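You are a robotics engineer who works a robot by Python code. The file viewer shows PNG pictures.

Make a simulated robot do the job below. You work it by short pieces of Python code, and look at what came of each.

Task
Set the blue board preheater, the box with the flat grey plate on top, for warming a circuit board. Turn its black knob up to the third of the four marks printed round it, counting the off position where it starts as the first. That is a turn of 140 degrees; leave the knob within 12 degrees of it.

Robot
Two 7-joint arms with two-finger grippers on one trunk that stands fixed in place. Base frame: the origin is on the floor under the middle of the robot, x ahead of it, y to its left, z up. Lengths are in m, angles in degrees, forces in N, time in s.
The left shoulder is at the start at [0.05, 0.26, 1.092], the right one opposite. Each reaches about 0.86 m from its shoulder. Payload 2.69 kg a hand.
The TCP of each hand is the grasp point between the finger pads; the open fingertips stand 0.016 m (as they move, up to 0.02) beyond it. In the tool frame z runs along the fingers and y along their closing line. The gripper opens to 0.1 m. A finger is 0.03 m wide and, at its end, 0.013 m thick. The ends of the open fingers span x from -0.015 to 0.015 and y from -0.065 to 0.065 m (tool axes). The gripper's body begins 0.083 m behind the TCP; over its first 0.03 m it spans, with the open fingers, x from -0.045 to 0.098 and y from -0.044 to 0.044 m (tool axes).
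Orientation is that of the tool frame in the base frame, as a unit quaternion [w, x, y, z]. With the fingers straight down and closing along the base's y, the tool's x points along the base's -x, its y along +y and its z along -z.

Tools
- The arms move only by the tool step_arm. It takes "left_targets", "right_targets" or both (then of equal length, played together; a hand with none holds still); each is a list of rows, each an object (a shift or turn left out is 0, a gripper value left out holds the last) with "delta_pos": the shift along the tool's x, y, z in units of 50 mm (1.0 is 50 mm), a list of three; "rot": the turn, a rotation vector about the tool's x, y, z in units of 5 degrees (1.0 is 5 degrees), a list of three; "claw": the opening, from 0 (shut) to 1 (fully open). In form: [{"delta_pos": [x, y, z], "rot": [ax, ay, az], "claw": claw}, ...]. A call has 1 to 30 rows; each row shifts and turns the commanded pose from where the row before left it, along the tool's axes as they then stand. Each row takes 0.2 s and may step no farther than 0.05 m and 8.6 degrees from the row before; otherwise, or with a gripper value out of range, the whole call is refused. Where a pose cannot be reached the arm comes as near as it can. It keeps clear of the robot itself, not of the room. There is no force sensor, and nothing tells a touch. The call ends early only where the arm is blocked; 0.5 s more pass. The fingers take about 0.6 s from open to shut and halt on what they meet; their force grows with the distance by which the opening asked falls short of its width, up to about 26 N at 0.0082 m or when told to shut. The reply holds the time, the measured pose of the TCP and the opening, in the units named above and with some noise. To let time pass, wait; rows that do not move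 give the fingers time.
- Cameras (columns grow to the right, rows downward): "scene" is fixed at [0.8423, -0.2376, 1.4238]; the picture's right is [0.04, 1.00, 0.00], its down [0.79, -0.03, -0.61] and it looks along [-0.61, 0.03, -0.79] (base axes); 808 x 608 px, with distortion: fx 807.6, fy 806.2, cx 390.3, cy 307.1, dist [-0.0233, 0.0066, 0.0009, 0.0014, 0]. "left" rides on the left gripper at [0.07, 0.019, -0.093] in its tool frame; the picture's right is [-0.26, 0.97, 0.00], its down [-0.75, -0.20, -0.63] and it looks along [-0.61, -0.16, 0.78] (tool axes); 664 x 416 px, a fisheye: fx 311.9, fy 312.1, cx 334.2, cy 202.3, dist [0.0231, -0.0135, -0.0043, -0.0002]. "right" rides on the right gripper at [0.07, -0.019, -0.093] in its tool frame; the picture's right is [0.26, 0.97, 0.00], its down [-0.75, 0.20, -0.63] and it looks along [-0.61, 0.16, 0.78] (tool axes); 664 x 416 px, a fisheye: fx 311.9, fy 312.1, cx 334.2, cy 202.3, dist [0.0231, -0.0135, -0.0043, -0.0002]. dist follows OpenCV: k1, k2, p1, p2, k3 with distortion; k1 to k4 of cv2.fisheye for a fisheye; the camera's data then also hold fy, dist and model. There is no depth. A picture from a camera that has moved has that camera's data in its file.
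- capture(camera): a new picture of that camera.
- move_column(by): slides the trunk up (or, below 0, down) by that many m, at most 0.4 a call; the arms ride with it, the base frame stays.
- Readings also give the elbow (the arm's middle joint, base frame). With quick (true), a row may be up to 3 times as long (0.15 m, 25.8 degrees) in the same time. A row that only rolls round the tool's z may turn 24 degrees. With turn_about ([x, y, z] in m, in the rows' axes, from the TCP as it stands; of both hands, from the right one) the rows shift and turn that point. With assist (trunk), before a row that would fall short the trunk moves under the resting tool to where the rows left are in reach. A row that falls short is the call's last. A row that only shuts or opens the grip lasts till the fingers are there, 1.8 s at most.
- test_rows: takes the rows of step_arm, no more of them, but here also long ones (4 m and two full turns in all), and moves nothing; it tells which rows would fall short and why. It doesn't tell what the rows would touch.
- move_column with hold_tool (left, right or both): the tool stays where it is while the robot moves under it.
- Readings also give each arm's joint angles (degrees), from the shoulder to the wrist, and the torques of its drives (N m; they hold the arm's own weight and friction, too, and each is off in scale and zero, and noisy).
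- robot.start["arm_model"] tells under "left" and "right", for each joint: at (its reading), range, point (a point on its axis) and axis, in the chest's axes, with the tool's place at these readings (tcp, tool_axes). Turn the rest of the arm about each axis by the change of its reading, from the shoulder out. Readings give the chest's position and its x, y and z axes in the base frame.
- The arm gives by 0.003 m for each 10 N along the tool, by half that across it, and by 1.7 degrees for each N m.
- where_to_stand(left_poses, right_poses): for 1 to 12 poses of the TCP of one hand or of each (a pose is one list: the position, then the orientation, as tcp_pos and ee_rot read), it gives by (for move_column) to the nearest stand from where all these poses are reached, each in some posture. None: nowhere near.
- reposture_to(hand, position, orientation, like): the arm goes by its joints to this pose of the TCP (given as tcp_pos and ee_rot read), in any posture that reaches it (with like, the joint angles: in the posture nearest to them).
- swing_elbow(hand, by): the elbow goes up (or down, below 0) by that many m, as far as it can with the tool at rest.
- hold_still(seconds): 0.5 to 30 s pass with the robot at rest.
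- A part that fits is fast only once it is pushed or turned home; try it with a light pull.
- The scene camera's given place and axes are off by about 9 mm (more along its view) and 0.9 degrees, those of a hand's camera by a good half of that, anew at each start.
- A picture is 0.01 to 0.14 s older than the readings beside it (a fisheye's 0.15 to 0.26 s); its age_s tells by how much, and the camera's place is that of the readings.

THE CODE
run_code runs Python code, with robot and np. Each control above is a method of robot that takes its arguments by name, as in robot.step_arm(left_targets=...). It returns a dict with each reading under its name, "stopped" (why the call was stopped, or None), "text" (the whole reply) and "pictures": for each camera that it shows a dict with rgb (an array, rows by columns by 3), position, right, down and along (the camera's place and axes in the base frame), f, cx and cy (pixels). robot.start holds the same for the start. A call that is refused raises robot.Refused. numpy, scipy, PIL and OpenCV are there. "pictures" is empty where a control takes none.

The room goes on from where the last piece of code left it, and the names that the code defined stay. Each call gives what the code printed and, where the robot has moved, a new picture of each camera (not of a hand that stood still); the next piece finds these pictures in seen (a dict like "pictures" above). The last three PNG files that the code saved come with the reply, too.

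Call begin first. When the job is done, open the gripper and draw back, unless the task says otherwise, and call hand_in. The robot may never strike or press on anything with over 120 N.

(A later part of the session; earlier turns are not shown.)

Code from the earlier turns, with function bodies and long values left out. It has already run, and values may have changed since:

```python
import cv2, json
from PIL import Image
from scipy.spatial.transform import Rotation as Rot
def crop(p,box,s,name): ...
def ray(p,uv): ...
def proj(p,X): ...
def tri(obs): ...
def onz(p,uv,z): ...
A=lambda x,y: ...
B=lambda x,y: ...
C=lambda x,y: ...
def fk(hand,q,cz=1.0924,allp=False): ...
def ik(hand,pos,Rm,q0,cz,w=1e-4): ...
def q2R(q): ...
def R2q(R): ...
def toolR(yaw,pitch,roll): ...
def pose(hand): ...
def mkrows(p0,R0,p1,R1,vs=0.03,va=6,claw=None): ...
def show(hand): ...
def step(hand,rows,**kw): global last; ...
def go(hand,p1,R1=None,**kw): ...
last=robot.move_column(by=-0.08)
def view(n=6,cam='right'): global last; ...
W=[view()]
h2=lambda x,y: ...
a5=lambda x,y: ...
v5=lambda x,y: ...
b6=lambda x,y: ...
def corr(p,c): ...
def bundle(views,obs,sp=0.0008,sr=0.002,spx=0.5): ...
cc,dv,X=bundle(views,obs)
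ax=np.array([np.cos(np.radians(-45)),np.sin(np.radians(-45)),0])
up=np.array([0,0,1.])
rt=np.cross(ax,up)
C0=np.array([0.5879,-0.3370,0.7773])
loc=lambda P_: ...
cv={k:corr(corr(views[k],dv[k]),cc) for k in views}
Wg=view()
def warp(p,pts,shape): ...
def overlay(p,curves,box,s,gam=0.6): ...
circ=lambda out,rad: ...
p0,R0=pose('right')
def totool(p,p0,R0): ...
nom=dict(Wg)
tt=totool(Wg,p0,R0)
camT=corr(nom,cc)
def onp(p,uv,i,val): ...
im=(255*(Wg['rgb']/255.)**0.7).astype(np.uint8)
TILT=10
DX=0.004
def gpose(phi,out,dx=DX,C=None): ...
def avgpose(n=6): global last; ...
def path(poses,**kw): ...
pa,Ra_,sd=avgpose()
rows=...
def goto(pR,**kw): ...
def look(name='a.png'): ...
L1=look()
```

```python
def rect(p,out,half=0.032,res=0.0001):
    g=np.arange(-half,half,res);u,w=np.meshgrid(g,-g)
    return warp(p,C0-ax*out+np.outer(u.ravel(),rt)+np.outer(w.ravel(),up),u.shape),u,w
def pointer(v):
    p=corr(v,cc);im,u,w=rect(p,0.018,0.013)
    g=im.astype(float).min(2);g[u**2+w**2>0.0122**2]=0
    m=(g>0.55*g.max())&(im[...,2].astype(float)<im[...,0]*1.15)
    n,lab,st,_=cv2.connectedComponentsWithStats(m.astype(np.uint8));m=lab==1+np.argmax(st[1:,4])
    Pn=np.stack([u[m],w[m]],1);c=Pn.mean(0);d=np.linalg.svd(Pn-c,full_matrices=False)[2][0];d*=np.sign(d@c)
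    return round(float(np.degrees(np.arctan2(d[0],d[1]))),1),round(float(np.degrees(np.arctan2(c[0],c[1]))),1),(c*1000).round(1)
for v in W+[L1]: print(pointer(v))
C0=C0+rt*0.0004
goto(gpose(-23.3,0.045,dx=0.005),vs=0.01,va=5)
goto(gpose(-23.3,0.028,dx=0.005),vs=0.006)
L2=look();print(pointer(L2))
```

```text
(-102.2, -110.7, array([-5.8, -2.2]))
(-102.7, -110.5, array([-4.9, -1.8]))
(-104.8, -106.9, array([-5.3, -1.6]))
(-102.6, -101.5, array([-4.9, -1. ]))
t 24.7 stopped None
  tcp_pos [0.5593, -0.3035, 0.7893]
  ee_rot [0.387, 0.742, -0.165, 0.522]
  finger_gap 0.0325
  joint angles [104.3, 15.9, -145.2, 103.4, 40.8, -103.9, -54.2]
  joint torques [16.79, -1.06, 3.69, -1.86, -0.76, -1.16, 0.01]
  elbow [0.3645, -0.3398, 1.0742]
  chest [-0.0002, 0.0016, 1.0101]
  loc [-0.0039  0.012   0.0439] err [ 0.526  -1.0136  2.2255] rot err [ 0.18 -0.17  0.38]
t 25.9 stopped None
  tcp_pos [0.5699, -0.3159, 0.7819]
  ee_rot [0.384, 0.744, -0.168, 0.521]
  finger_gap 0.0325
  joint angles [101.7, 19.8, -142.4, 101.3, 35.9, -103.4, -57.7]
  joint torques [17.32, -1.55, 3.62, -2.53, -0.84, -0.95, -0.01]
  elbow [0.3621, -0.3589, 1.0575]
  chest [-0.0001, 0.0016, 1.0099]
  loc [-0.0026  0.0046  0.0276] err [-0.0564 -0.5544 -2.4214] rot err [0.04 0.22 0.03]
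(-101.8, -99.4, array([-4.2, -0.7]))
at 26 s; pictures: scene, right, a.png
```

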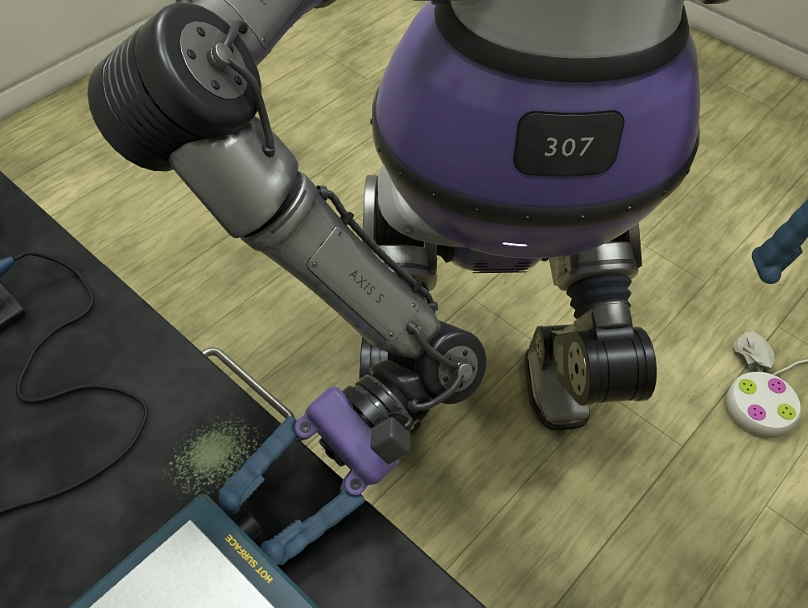

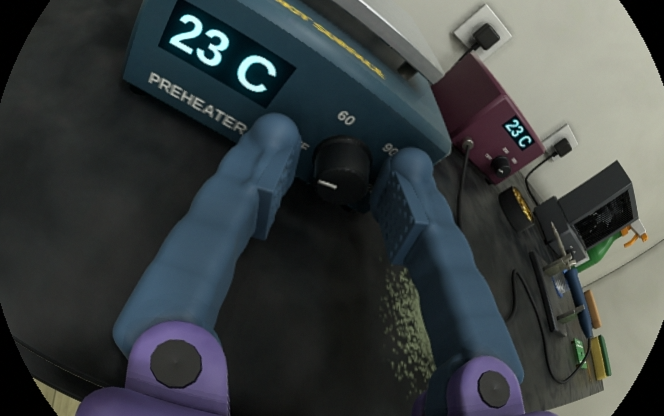

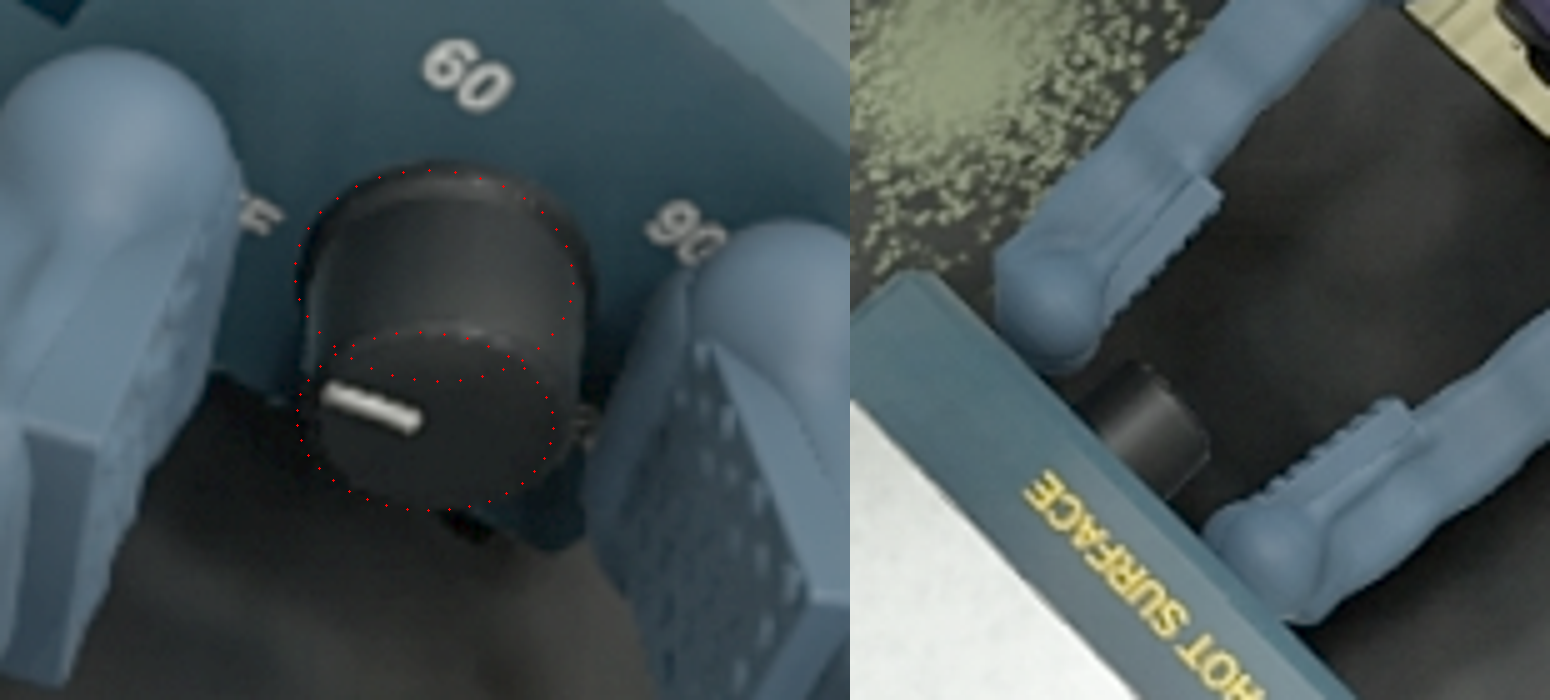

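```python
from scipy.optimize import minimize
# reference texture of the printed face (label and marks), from the calibrated views
gu,gw=np.meshgrid(np.arange(-0.09,0.034,0.0003),np.arange(0.028,-0.02,-0.0003))
FP=C0+np.outer(gu.ravel(),rt)+np.outer(gw.ravel(),up)
def ftex(p):
    g=warp(p,FP,gu.shape)[...,0].astype(np.float32);g=np.clip(g,0,150)
    return cv2.GaussianBlur(g,(0,0),1.5)-cv2.GaussianBlur(g,(0,0),6)
REF=ftex(cv['w1']);REF2=ftex(cv['w2']);REFm=(REF+REF2)/2
fm=np.zeros((416,664),np.uint8)
cv2.fillPoly(fm,[np.array([(105,345),(175,215),(240,130),(262,106),(290,108),(306,130),(300,190),(270,245),(235,330),(235,416),(70,416)]),np.array([(365,200),(383,155),(405,140),(436,150),(470,235),(530,380),(550,416),(400,416),(425,330),(385,275)])],255)
def locate(v,closed=False):
    p=corr(v,cc);m0=cv2.dilate(fm,np.ones((5,25 if closed else 5),np.uint8))
    uv=proj(p,FP).astype(np.float32).reshape(*gu.shape,2)
    ok=(cv2.remap(m0,uv[...,0],uv[...,1],cv2.INTER_NEAREST,borderValue=255)==0)
    ok=cv2.erode(ok.astype(np.uint8),np.ones((9,9),np.uint8))>0
    ok&=~((np.abs(gu)<0.018)&(gw<0.0145))&~((gu<-0.04)&(gu>-0.085)&(gw>0.003)&(gw<0.021))
    def f(d):
        q=dict(p);q['position']=p['position']+(d[0]*rt+d[1]*up-d[2]*ax)/1000
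        a=ftex(q)[ok];b=REFm[ok];return -np.corrcoef(a,b)[0,1]
    s=minimize(f,np.zeros(3),method='Nelder-Mead',options=dict(initial_simplex=np.vstack([np.zeros(3),np.eye(3)]),xatol=0.05,fatol=1e-3))
    q=dict(p);q['position']=p['position']+(s.x[0]*rt+s.x[1]*up-s.x[2]*ax)/1000
    Rc=np.stack([q['right'],q['down'],q['along']],1);Rct=np.stack([camT['right'],camT['down'],camT['along']],1)
    Rt=Rc@Rct.T;tcp=q['position']-Rt@(camT['position']+np.array([0.0008,0.0001,-0.0005])*0)
    print('shift mm',s.x.round(1),'ncc',round(-s.fun,2),'tcp loc mm',(loc(tcp)*1000).round(1),'knob grip point in tool mm',(Rt.T@(C0-ax*0.013-tcp)*1000).round(1))
    return tcp,Rt,q
t1=locate(L1);t2=locate(L2)
Image.fromarray(np.vstack([warp(q,FP,gu.shape) for q in (cv['w1'],cv['w2'],t1[2],t2[2])])).resize((1242,1920)).save('a.png')
```

```text
shift mm [-0.3 -1.3 -0.8] ncc 0.96 tcp loc mm [-0.8 13.4 52.1] knob grip point in tool mm [-6.3  0.8 40.8]
shift mm [-0.5 -2.3 -1.4] ncc 0.87 tcp loc mm [-2.5  3.9 26.2] knob grip point in tool mm [-2.2  0.7 13.8]
at 26 s; pictures: a.png
```

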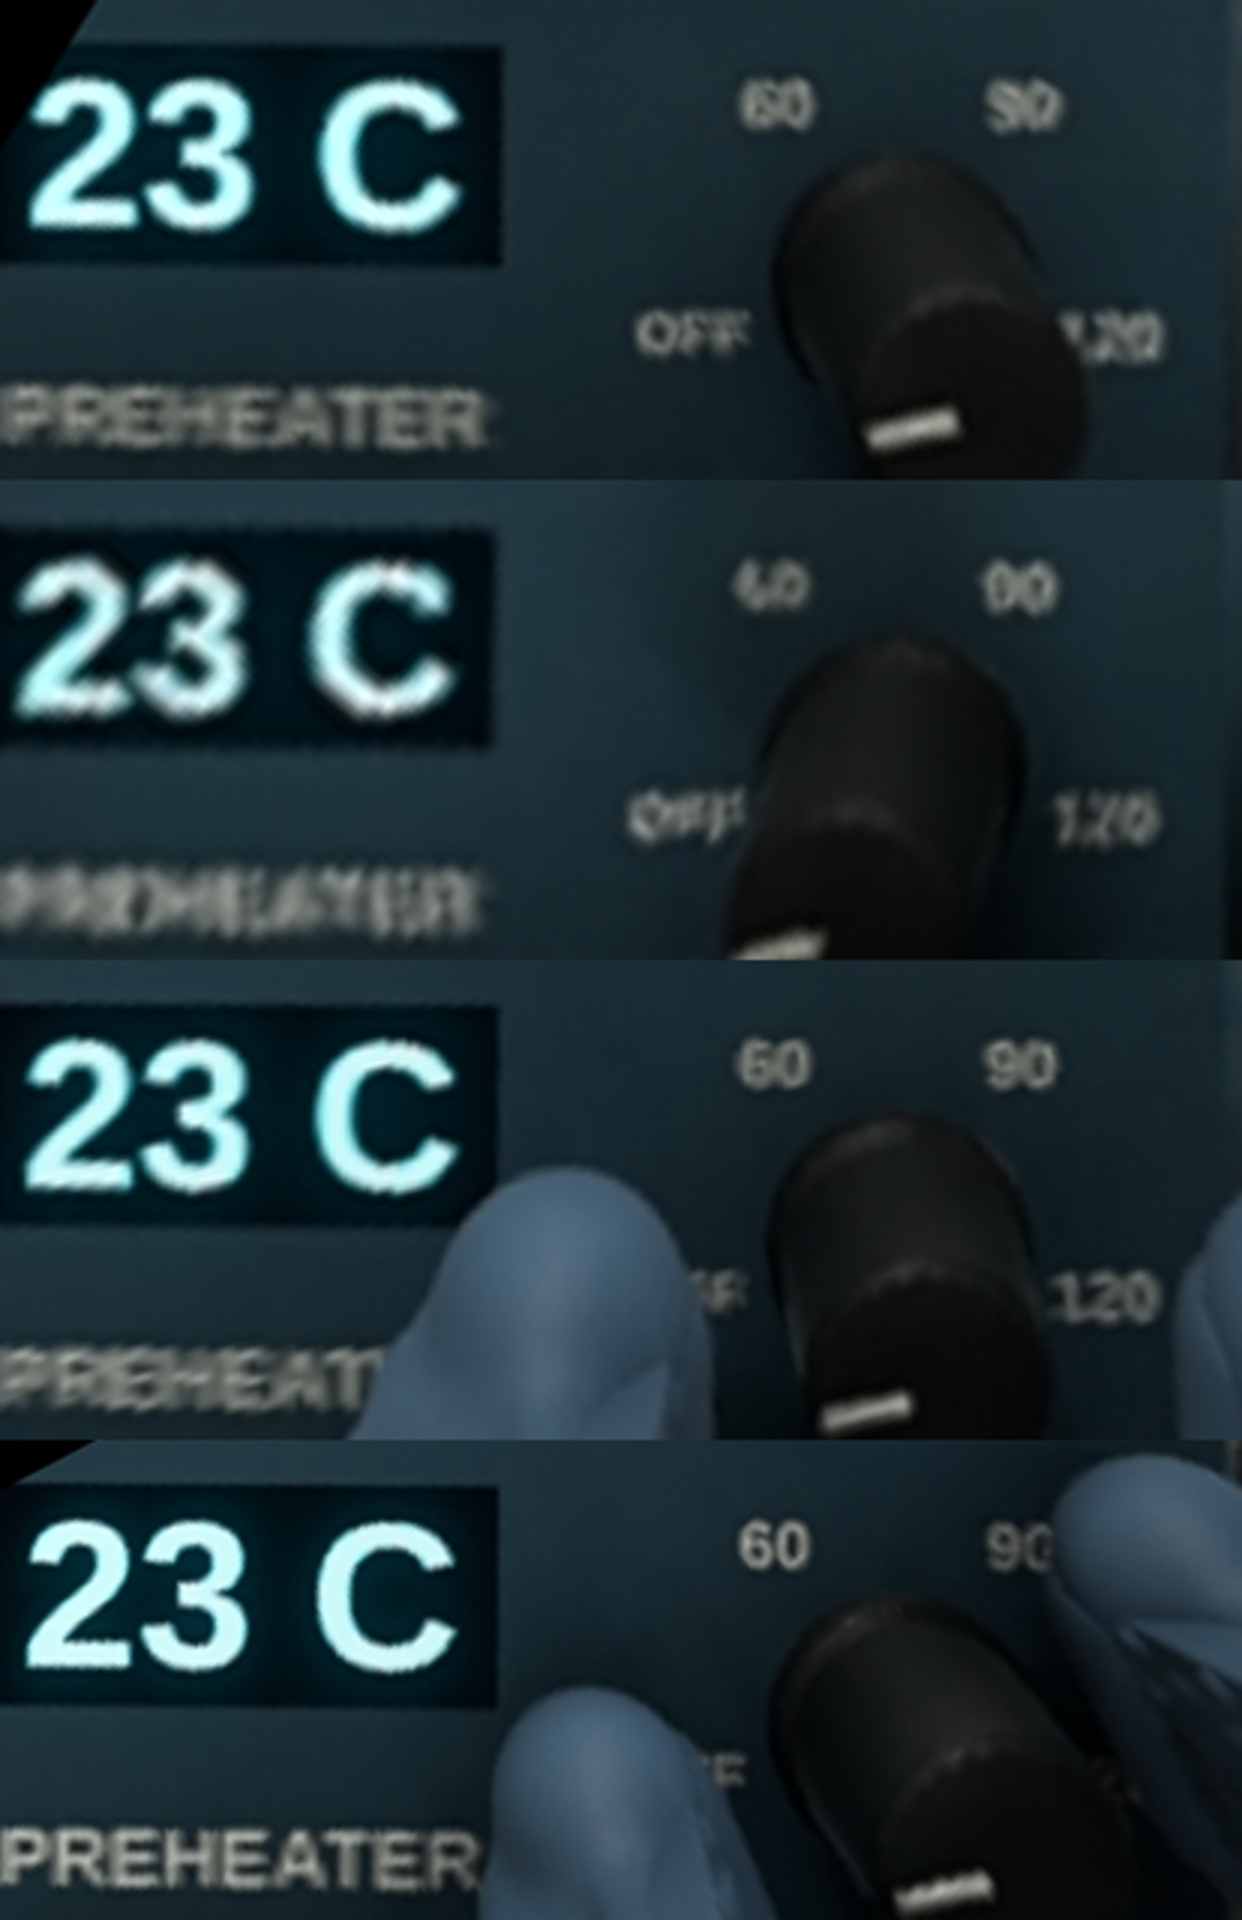

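```python
pm,Rm=pose('right')
CMD=[0.7*t2[0]+0.3*pm,gpose(-23.3,0.028)[1]]
DX=0.0045;OUT=0.0245
def cmove(poses,**kw):
    global CMD
    rows=path([tuple(CMD)]+list(poses),**kw)
    step('right',rows);CMD=list(poses[-1])
    p,R=pose('right')
    print('t',last['time'],last['stopped'],'loc',(loc(p)*1000).round(1),'err',((loc(p)-loc(CMD[0]))*1000).round(1),'rot err',np.degrees(Rot.from_matrix(CMD[1].T@R).as_rotvec()).round(2),'gap',last['right_finger_gap'])
    print('   q',last['right_joint angles'],'tau',last['right_joint torques'])
def grip(c,n=3):
    step('right',[{'claw':c}]+[{} for i in range(n)]);print('gap',last['right_finger_gap'],'tau',last['right_joint torques'],'loc',(loc(pose('right')[0])*1000).round(1))
cmove([gpose(-23.3,OUT,DX)],vs=0.003)
L3=view(3);t3=locate(L3)
grip(0.26);grip(0.17)
L4=look();t4=locate(L4,True);print(pointer(L4))
```

```text
t 27.0 None loc [-1.7  7.1 25.2] err [0.9 1.1 0.7] rot err [-0.04 -0.22 -0.03] gap 0.0325
   q [100.0, 21.7, -140.0, 101.0, 33.5, -104.5, -59.7] tau [17.05, -1.38, 4.43, -2.34, -0.86, -1.02, -0.01]
shift mm [-0.7 -1.1 -1.7] ncc 0.87 tcp loc mm [-2.2  5.9 24.7] knob grip point in tool mm [-4.1 -0.3 12.6]
gap 0.0262 tau [17.62, -0.97, 4.2, -1.78, -0.78, -1.02, -0.08] loc [-2.   7.1 25.2]
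gap 0.0236 tau [18.2, -1.72, 5.2, -2.04, -1.35, -0.39, -0.07] loc [-0.7  8.2 26.6]
shift mm [-0.1 -0.9 -2.3] ncc 0.88 tcp loc mm [-1.2  6.3 24.4] knob grip point in tool mm [-4.1 -1.5 12.3]
(-101.5, -125.9, array([-4.1, -3. ]))
at 30 s; pictures: scene, right, a.png
```

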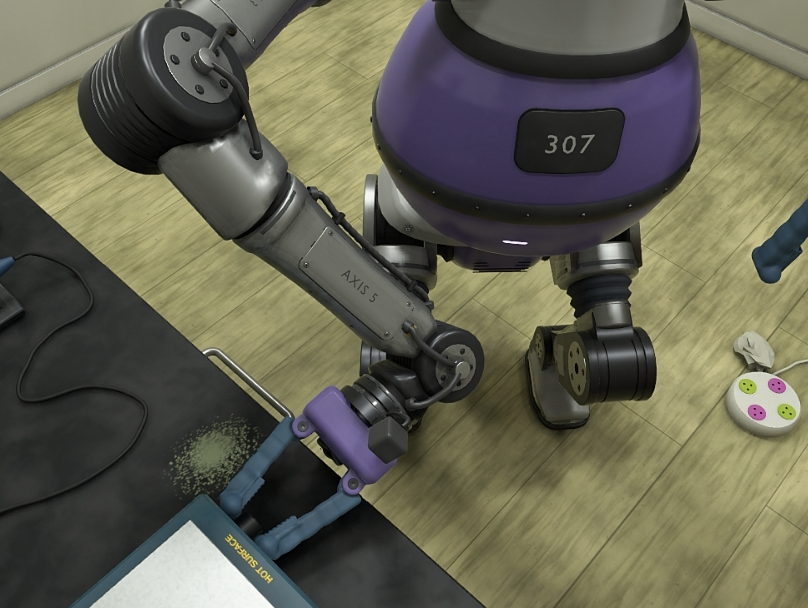

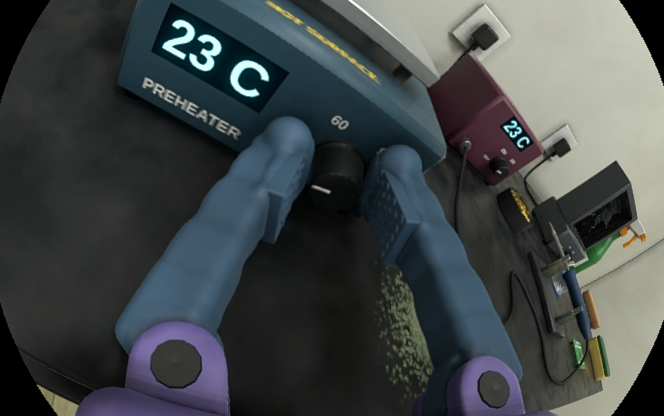

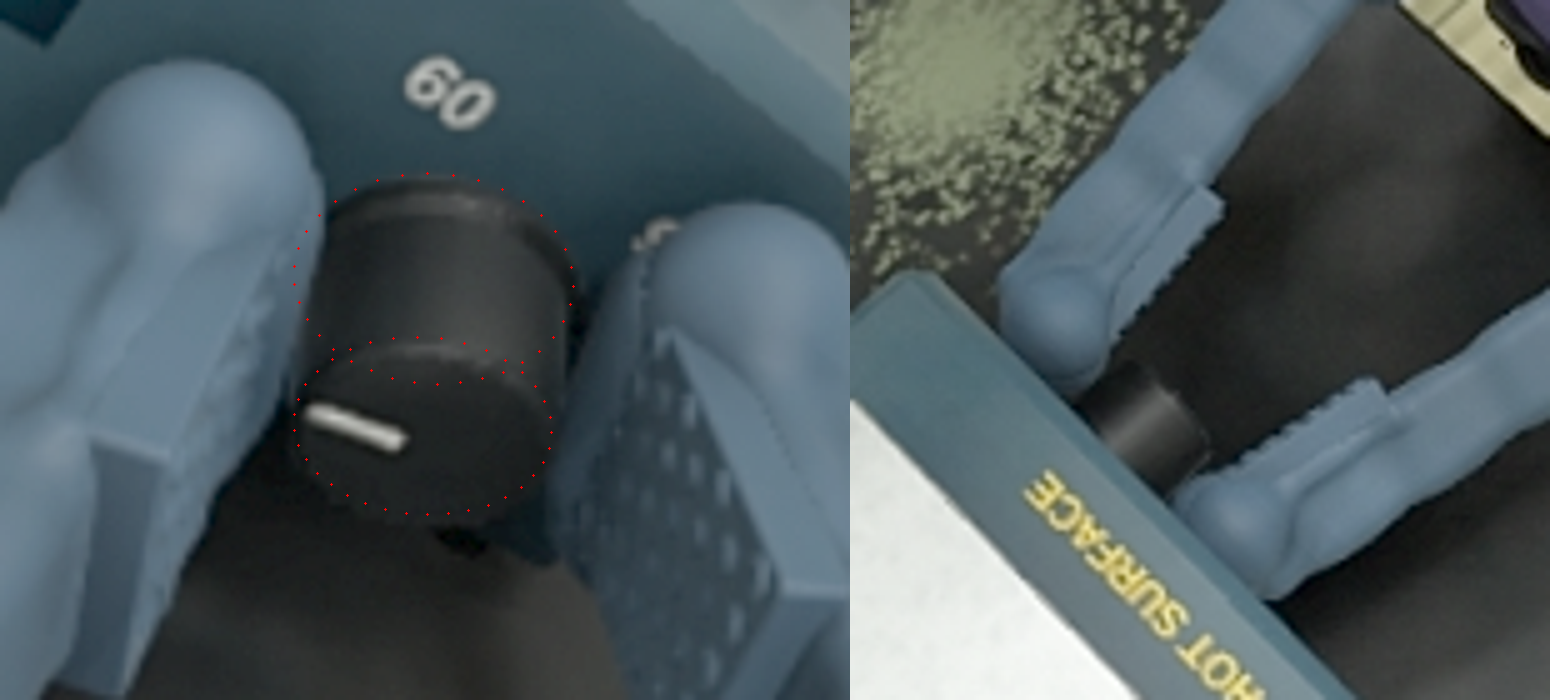

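```python
CC=C0+0.0012*CMD[1][:,1]
G=lambda phi,out=OUT:gpose(phi,out,DX,CC)
cmove([G(-23.3)])
cmove([G(f) for f in np.linspace(-23.3,0,8)[1:]])
L5=view(3);t5=locate(L5,True);print(pointer(L5))
```

```text
t 30.9 None loc [-0.7  8.2 26.6] err [0.8 1.7 2.1] rot err [-0.14 -0.21  0.08] gap 0.0236
   q [100.1, 21.7, -140.1, 101.1, 33.5, -104.6, -59.7] tau [18.97, -0.69, 4.54, -1.84, -1.11, -1.09, -0.06]
t 32.6 None loc [ 2.4  8.5 25.5] err [1.3 1.5 1. ] rot err [ 0.36 -0.29  0.01] gap 0.0236
   q [98.0, 27.7, -136.1, 105.1, 24.9, -104.4, -40.7] tau [18.11, -0.89, 5.16, -1.1, -1.03, -1.77, -0.03]
shift mm [-1.7 -1.9 -1.9] ncc 0.92 tcp loc mm [ 1.7  6.2 23.9] knob grip point in tool mm [-4.1 -1.6 11.8]
(-79.4, -77.8, array([-3.9,  0.9]))
at 33 s; pictures: scene, right
```

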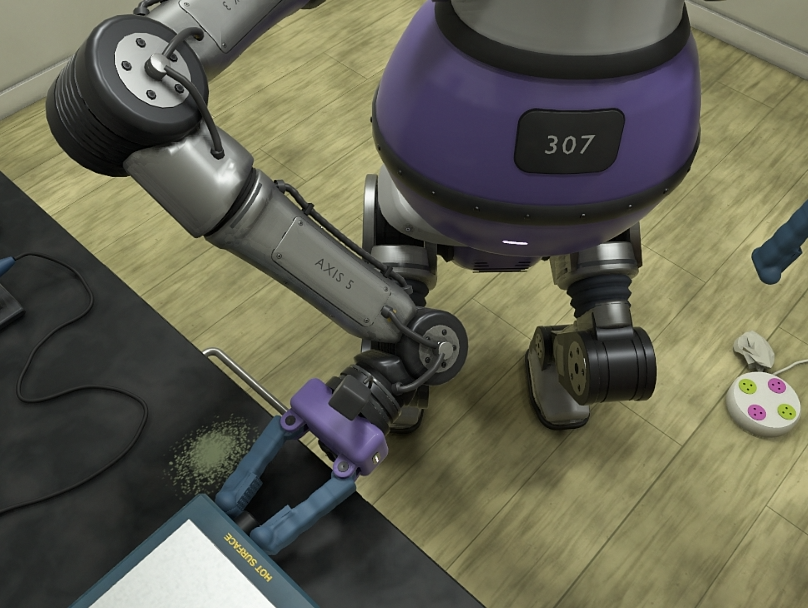

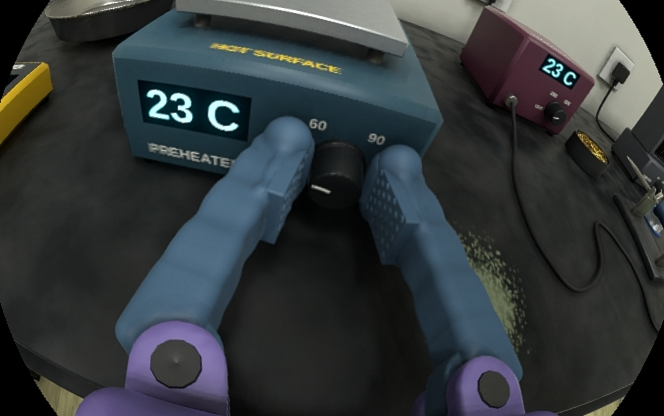

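```python
CC=CC-0.0004*rt
cmove([G(f) for f in np.linspace(0,23.3,8)[1:]])
L6=view(3);t6=locate(L6,True);print(pointer(L6))
grip(0.33)
L7=look();t7=locate(L7);print(pointer(L7))
```

```text
t 34.7 None loc [ 6.   7.8 26.7] err [2.7 1.3 2.2] rot err [ 0.33 -0.57  0.03] gap 0.0236
   q [95.2, 32.5, -132.8, 107.6, 16.3, -104.1, -21.5] tau [17.85, -0.02, 5.58, -1.57, -1.36, -1.29, -0.03]
shift mm [-2.1 -3.1 -2.6] ncc 0.96 tcp loc mm [ 4.   4.8 23.8] knob grip point in tool mm [-3.9 -1.7 11.8]
(-56.9, -47.1, array([-3.7,  3.4]))
gap 0.0327 tau [16.28, -1.5, 5.07, -0.79, -0.92, -0.9, -0.08] loc [ 5.3  8.  26.2]
shift mm [-1.7 -2.3 -1.1] ncc 0.95 tcp loc mm [ 3.8  5.4 23.8] knob grip point in tool mm [-4.4 -1.5 11.7]
(-56.1, -41.4, array([-3.6,  4.1]))
at 37 s; pictures: scene, right, a.png
```

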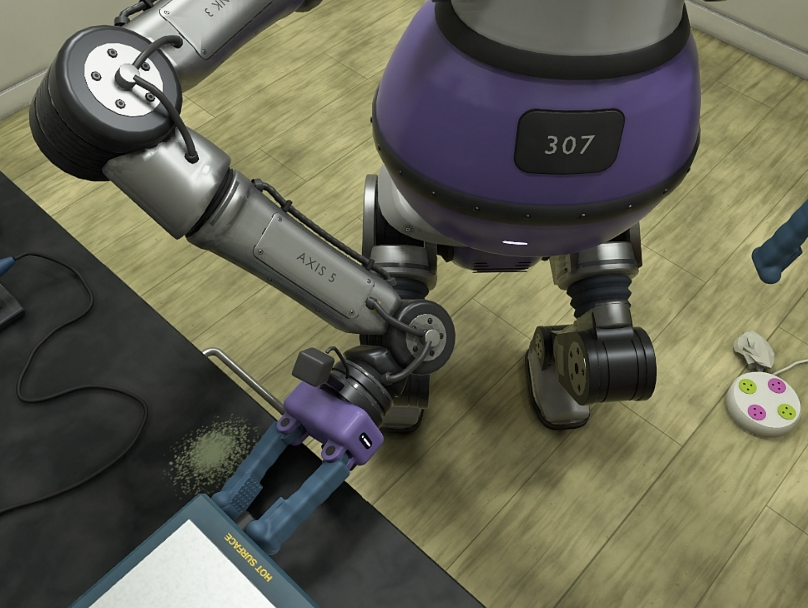

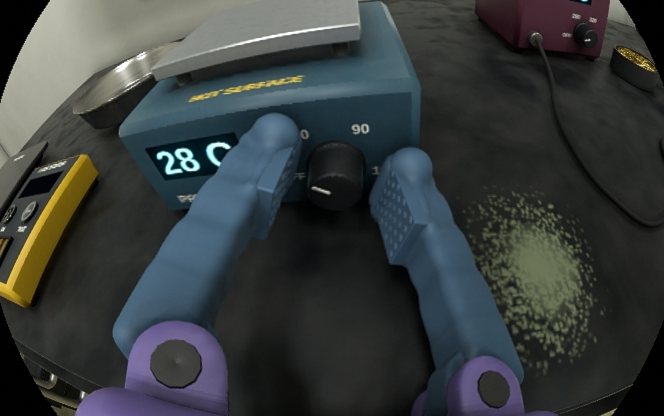

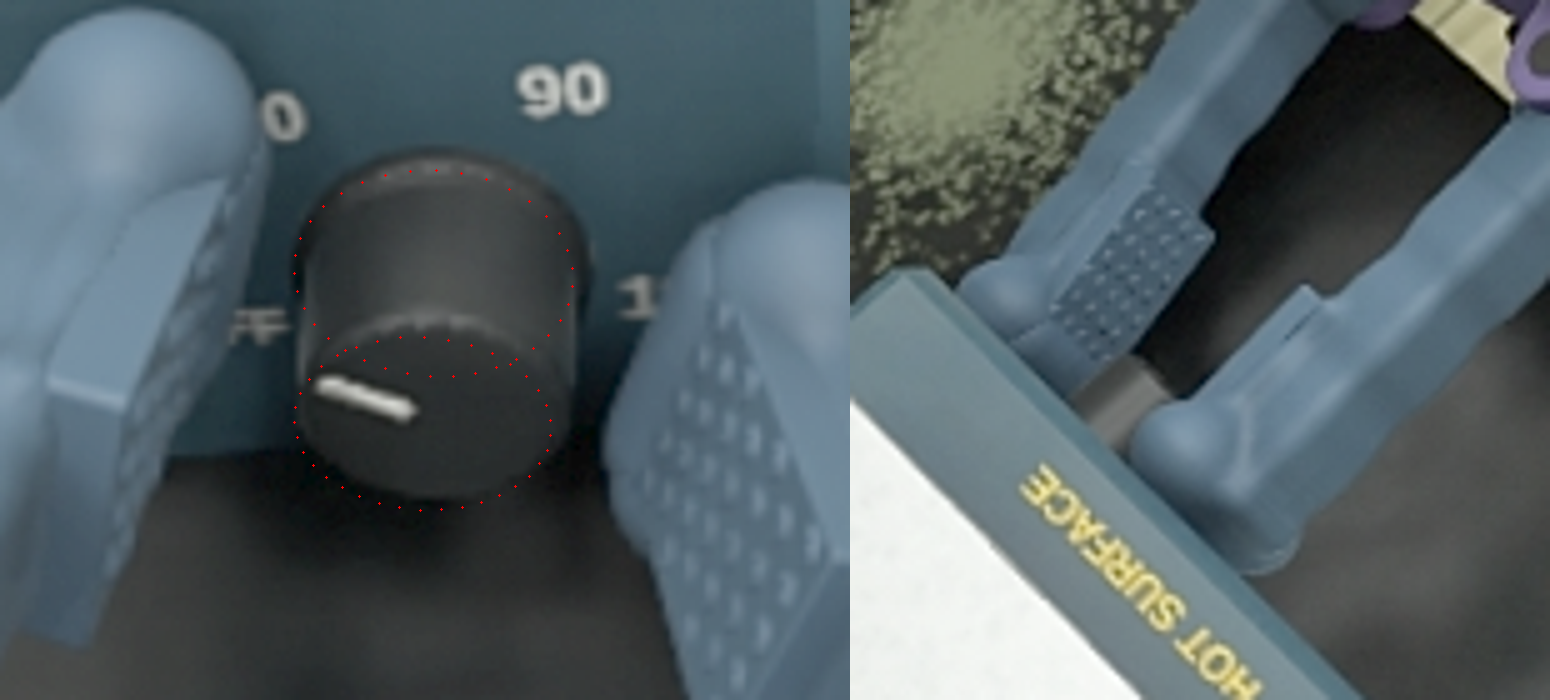

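```python
def recenter():
    global CC
    v=view(3);tcp,Rt,q=locate(v);k=Rt.T@(C0-ax*0.013-tcp);print('pointer',pointer(v))
    d=np.array([k[0]+0.0042,k[1]+0.0015,0]);d=np.clip(d,-0.002,0.002);print('recentre',d*1000)
    CC=CC+CMD[1]@d
cmove([G(f,OUT+0.002) for f in np.linspace(23.3,-23.3,11)]+[G(-23.3)])
recenter();cmove([G(-23.3)])
grip(0.26,1);grip(0.17)
v=view(3);locate(v,True);print(pointer(v))
cmove([G(f) for f in np.linspace(-23.3,23.3,15)[1:]])
v=view(3);locate(v,True);print(pointer(v))
grip(0.33)
L8=look();locate(L8);print(pointer(L8))
```

```text
t 39.7 None loc [-3.6  9.3 24.4] err [-1.7  2.8 -0.1] rot err [ 0.23 -0.05  0.1 ] gap 0.0327
   q [99.6, 22.1, -139.7, 101.0, 32.6, -104.4, -59.9] tau [17.13, -0.62, 4.42, -1.87, -0.83, -0.94, 0.0]
shift mm [-2.4 -0.8 -3.2] ncc 0.84 tcp loc mm [-3.1  6.8 23.1] knob grip point in tool mm [-5.6  0.2 11.2]
pointer (-57.6, -41.0, array([-1. ,  1.2]))
recentre [-1.398   1.7456  0.    ]
t 40.7 None loc [-0.1  8.3 25.7] err [-0.4  2.4  1. ] rot err [ 0.4  -0.09  0.22] gap 0.0327
   q [99.7, 22.3, -139.8, 101.5, 32.5, -104.7, -59.6] tau [18.06, -0.59, 4.24, -1.7, -0.83, -1.02, -0.03]
gap 0.0257 tau [17.38, -0.87, 4.2, -1.81, -0.78, -1.03, -0.07] loc [-0.1  8.3 25.6]
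gap 0.0241 tau [17.62, -1.09, 4.24, -1.76, -0.79, -1.02, -0.03] loc [-0.2  8.2 25.5]
shift mm [-2.  -0.7 -2.3] ncc 0.84 tcp loc mm [-1.1  6.6 23.8] knob grip point in tool mm [-4.5 -1.5 11.8]
(-58.1, -44.9, array([-1.8,  1.8]))
t 46.4 None loc [ 5.7  7.4 25.5] err [0.2 1.5 0.7] rot err [ 0.16 -0.12  0.12] gap 0.0241
   q [95.5, 32.5, -132.9, 107.8, 16.4, -104.6, -21.3] tau [16.48, -0.43, 5.48, -1.39, -1.05, -0.92, -0.08]
shift mm [ 2.  -0.7 -0.7] ncc 0.46 tcp loc mm [ 8.5  6.2 26.5] knob grip point in tool mm [-6.6 -5.3 14.9]
(-12.2, 4.8, array([0.4, 4.6]))
gap 0.0328 tau [16.42, -0.93, 5.1, -1.01, -0.92, -0.9, -0.08] loc [ 5.7  7.4 25.5]
shift mm [ 1.1 -1.1 -1.9] ncc 0.45 tcp loc mm [ 7.7  5.8 25.3] knob grip point in tool mm [-6.1 -4.7 13.6]
(-12.1, 4.5, array([0.4, 4.6]))
at 49 s; pictures: scene, a.png
```

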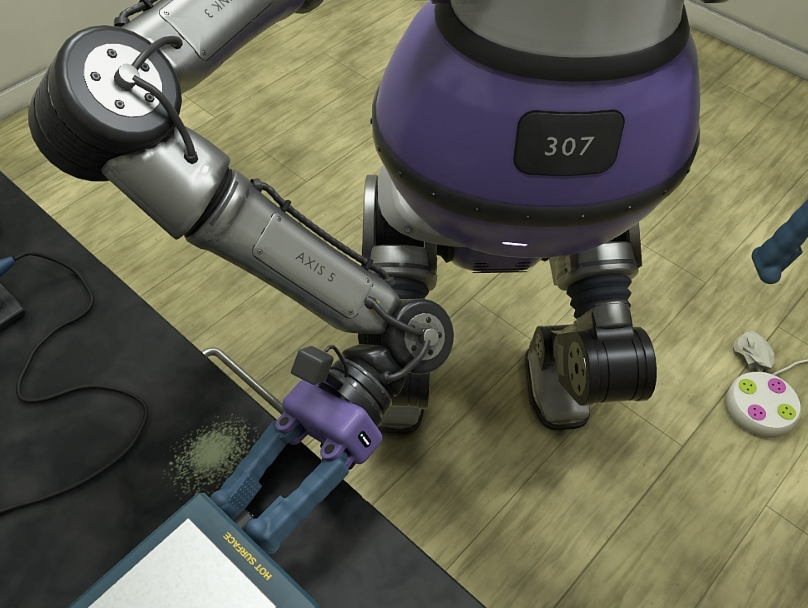

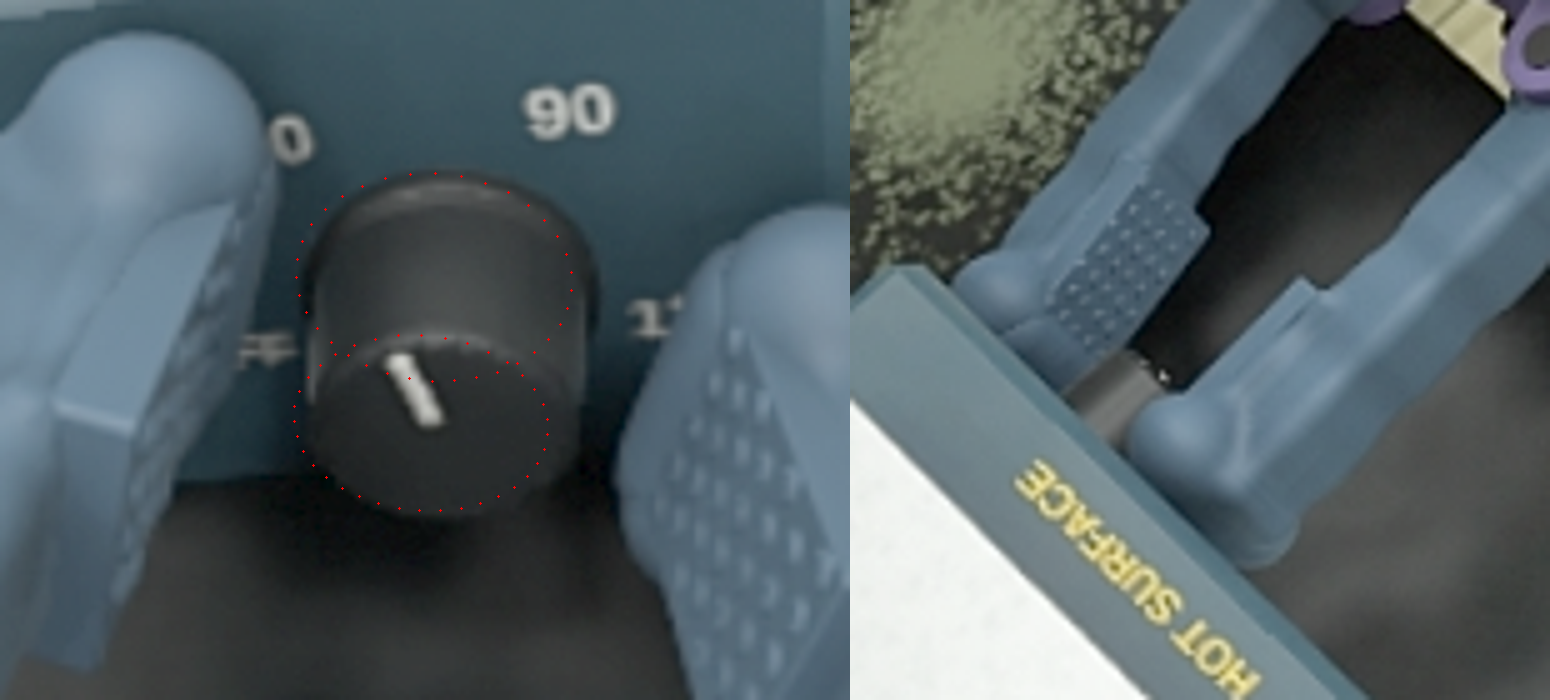

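```python
cmove([G(f,OUT+0.002) for f in np.linspace(23.3,-23.3,11)]+[G(-23.3)])
L9=look();t9=locate(L9);print(pointer(L9))
```

```text
t 51.3 None loc [ 0.5  8.4 27.2] err [0.3 2.5 2.5] rot err [ 0.38 -0.34 -0.24] gap 0.0328
   q [100.6, 22.2, -140.1, 102.1, 33.3, -104.6, -59.9] tau [17.58, -0.5, 4.19, -1.75, -0.88, -0.93, 0.02]
shift mm [-1.1 -2.2 -3.4] ncc 0.74 tcp loc mm [-1.6  6.4 24.4] knob grip point in tool mm [-4.3 -1.  12.4]
(-12.8, 16.6, array([1.7, 5.6]))
at 52 s; pictures: scene, right, a.png
```

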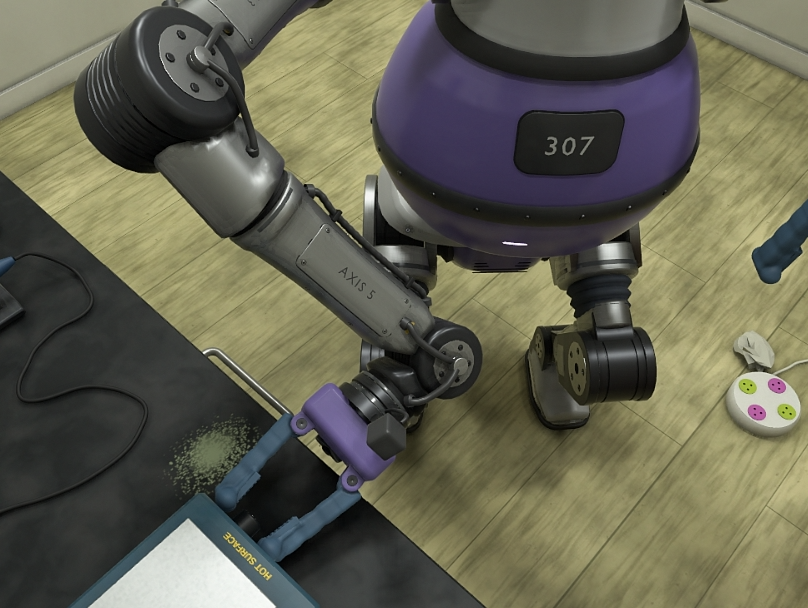

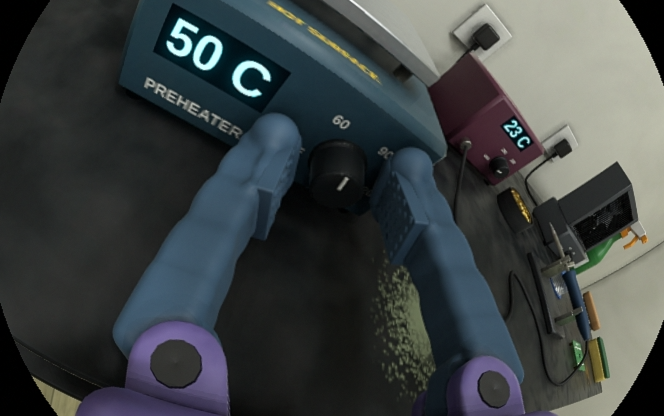

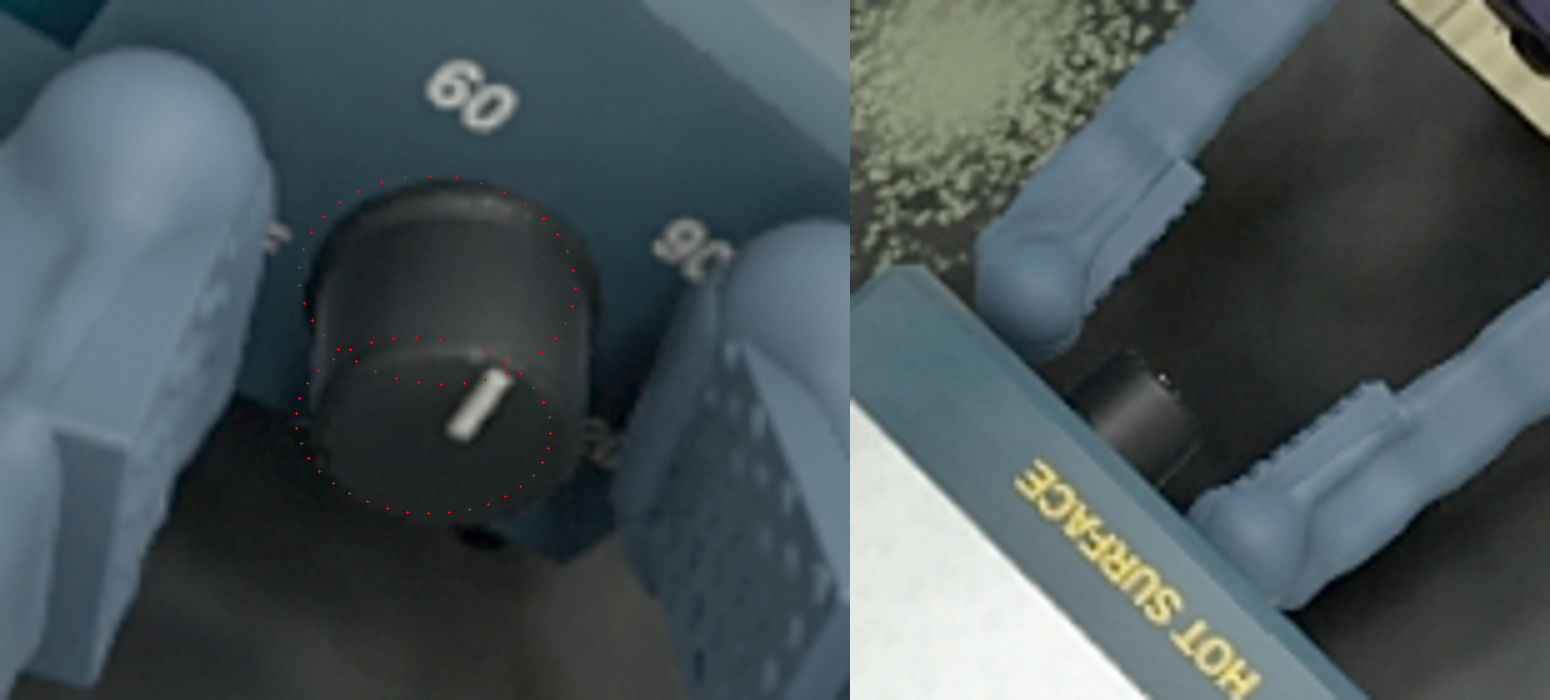

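```python
grip(0.26,1);grip(0.17)
v=view(3);print(pointer(v))
cmove([G(f) for f in np.linspace(-23.3,25,15)[1:]])
v=view(3);print(pointer(v))
grip(0.33)
L10=look();print(pointer(L10))
```

```text
gap 0.026 tau [17.37, -1.6, 4.2, -1.7, -0.79, -1.02, -0.05] loc [ 0.7  7.7 25.5]
gap 0.0236 tau [17.31, -2.48, 4.88, -1.55, -1.05, -0.73, -0.03] loc [ 1.   7.6 26.3]
(-11.5, 13.4, array([1.1, 4.8]))
t 57.6 None loc [ 5.4  7.4 25.5] err [-0.2  1.6  0.7] rot err [ 0.16 -0.34 -0.03] gap 0.0231
   q [94.6, 32.9, -132.5, 107.7, 15.3, -104.4, -20.1] tau [16.73, -0.94, 5.7, -0.38, -0.98, -1.21, 0.0]
(39.3, 46.6, array([5. , 4.7]))
gap 0.0322 tau [16.55, -0.74, 5.1, -0.88, -0.92, -0.9, -0.05] loc [ 5.4  7.4 25.5]
(37.0, 44.9, array([4.7, 4.7]))
at 60 s; pictures: scene, right, a.png
```

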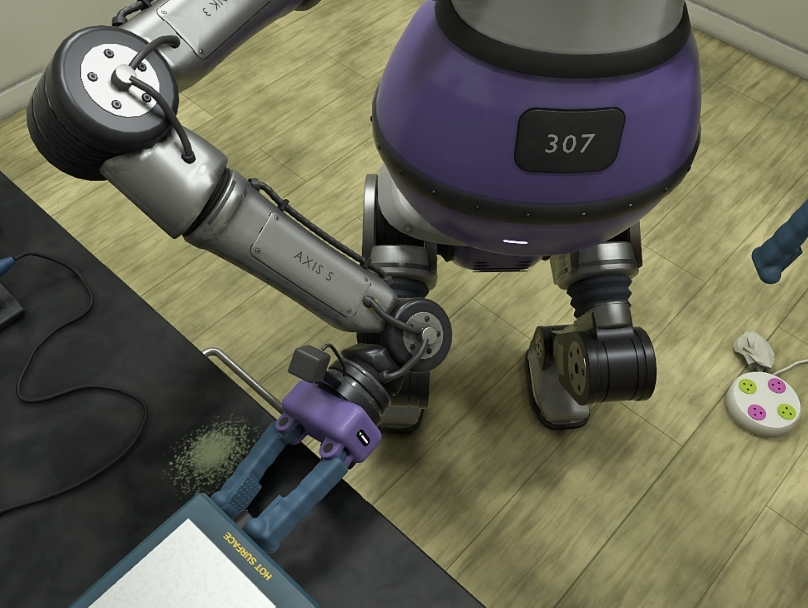

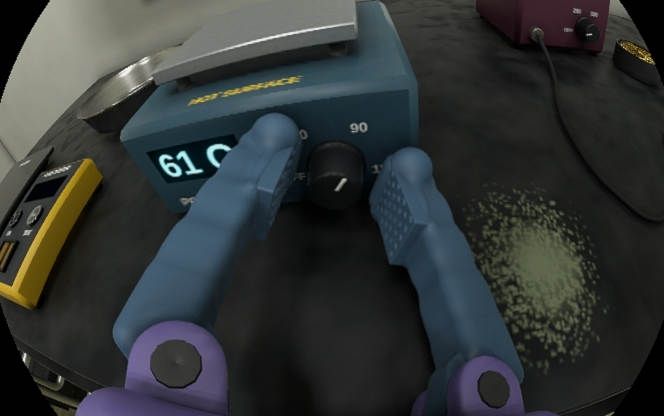

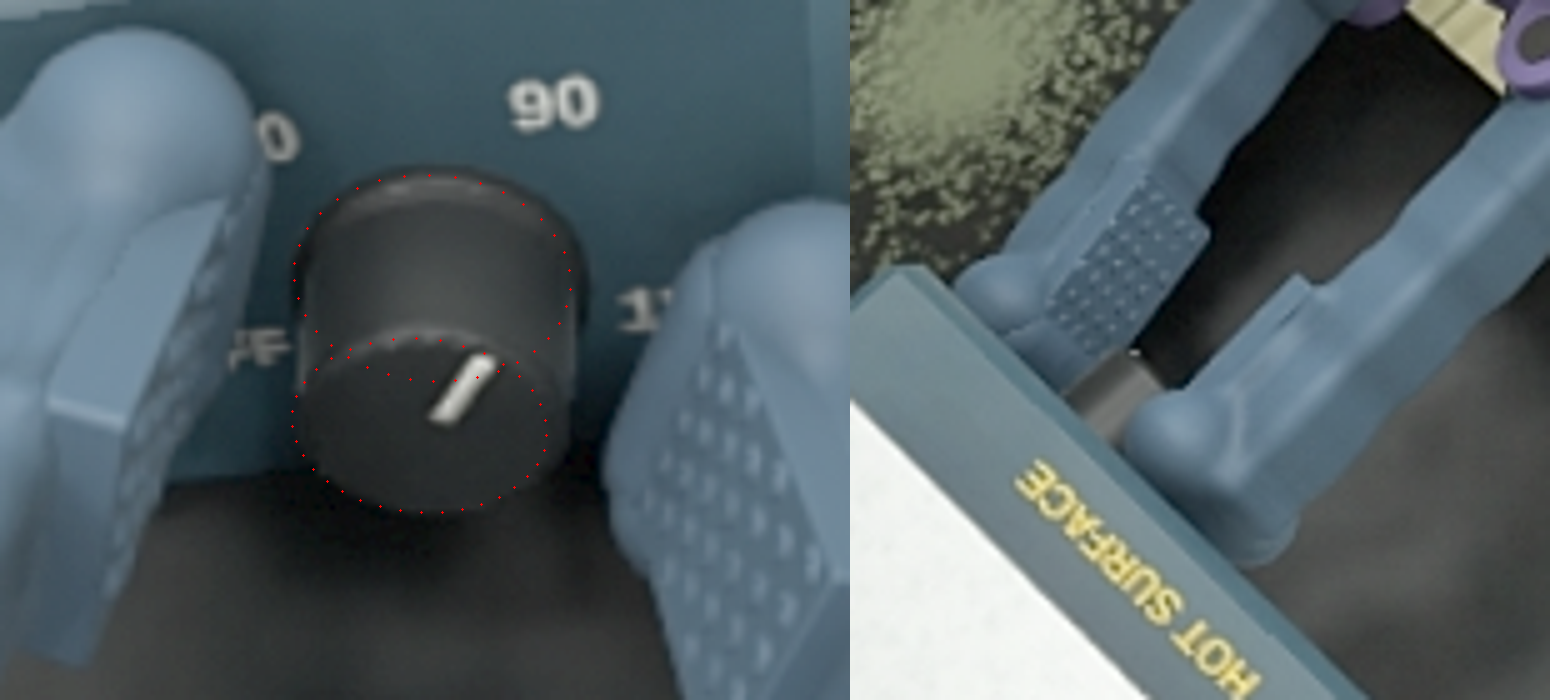

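```python
cmove([G(25,0.048)],vs=0.006)
cmove([gpose(0,0.06,0.012,CC)],vs=0.01,va=5)
L11=look();t11=locate(L11);print(pointer(L11))
q=t11[2]
a=rect(q,0.0)[0];b=rect(q,0.018)[0]
b=b.copy();cv2.line(b,(320,320),(int(320+300*np.sin(np.radians(35))),int(320-300*np.cos(np.radians(35)))),(255,0,0),1)
a=a.copy();cv2.line(a,(320,320),(int(320+300*np.sin(np.radians(35))),int(320-300*np.cos(np.radians(35)))),(255,0,0),1)
Image.fromarray((255*(np.hstack([a,b])/255.)**0.7).astype(np.uint8)).save('b.png')
```

```text
t 60.9 None loc [ 7.2 12.2 49.8] err [-0.1  2.6  1.5] rot err [ 0.24 -0.33 -0.1 ] gap 0.0322
   q [94.3, 31.9, -131.3, 111.2, 16.2, -108.8, -19.6] tau [15.52, -1.29, 5.13, -0.65, -0.82, -0.96, -0.11]
t 62.4 None loc [ 3.3 24.4 61.9] err [0.4 4.2 1.7] rot err [ 0.2  -0.13  0.27] gap 0.0322
   q [99.4, 26.3, -134.1, 110.6, 27.8, -110.3, -39.5] tau [16.59, -1.22, 4.79, -1.16, -0.77, -1.09, -0.1]
shift mm [-2.1 -1.1 -0.7] ncc 0.76 tcp loc mm [ 1.7 23.9 60.2] knob grip point in tool mm [-15.   -1.5  50.7]
(36.5, 43.7, array([5.7, 5.9]))
at 63 s; pictures: scene, right, a.png, b.png
```

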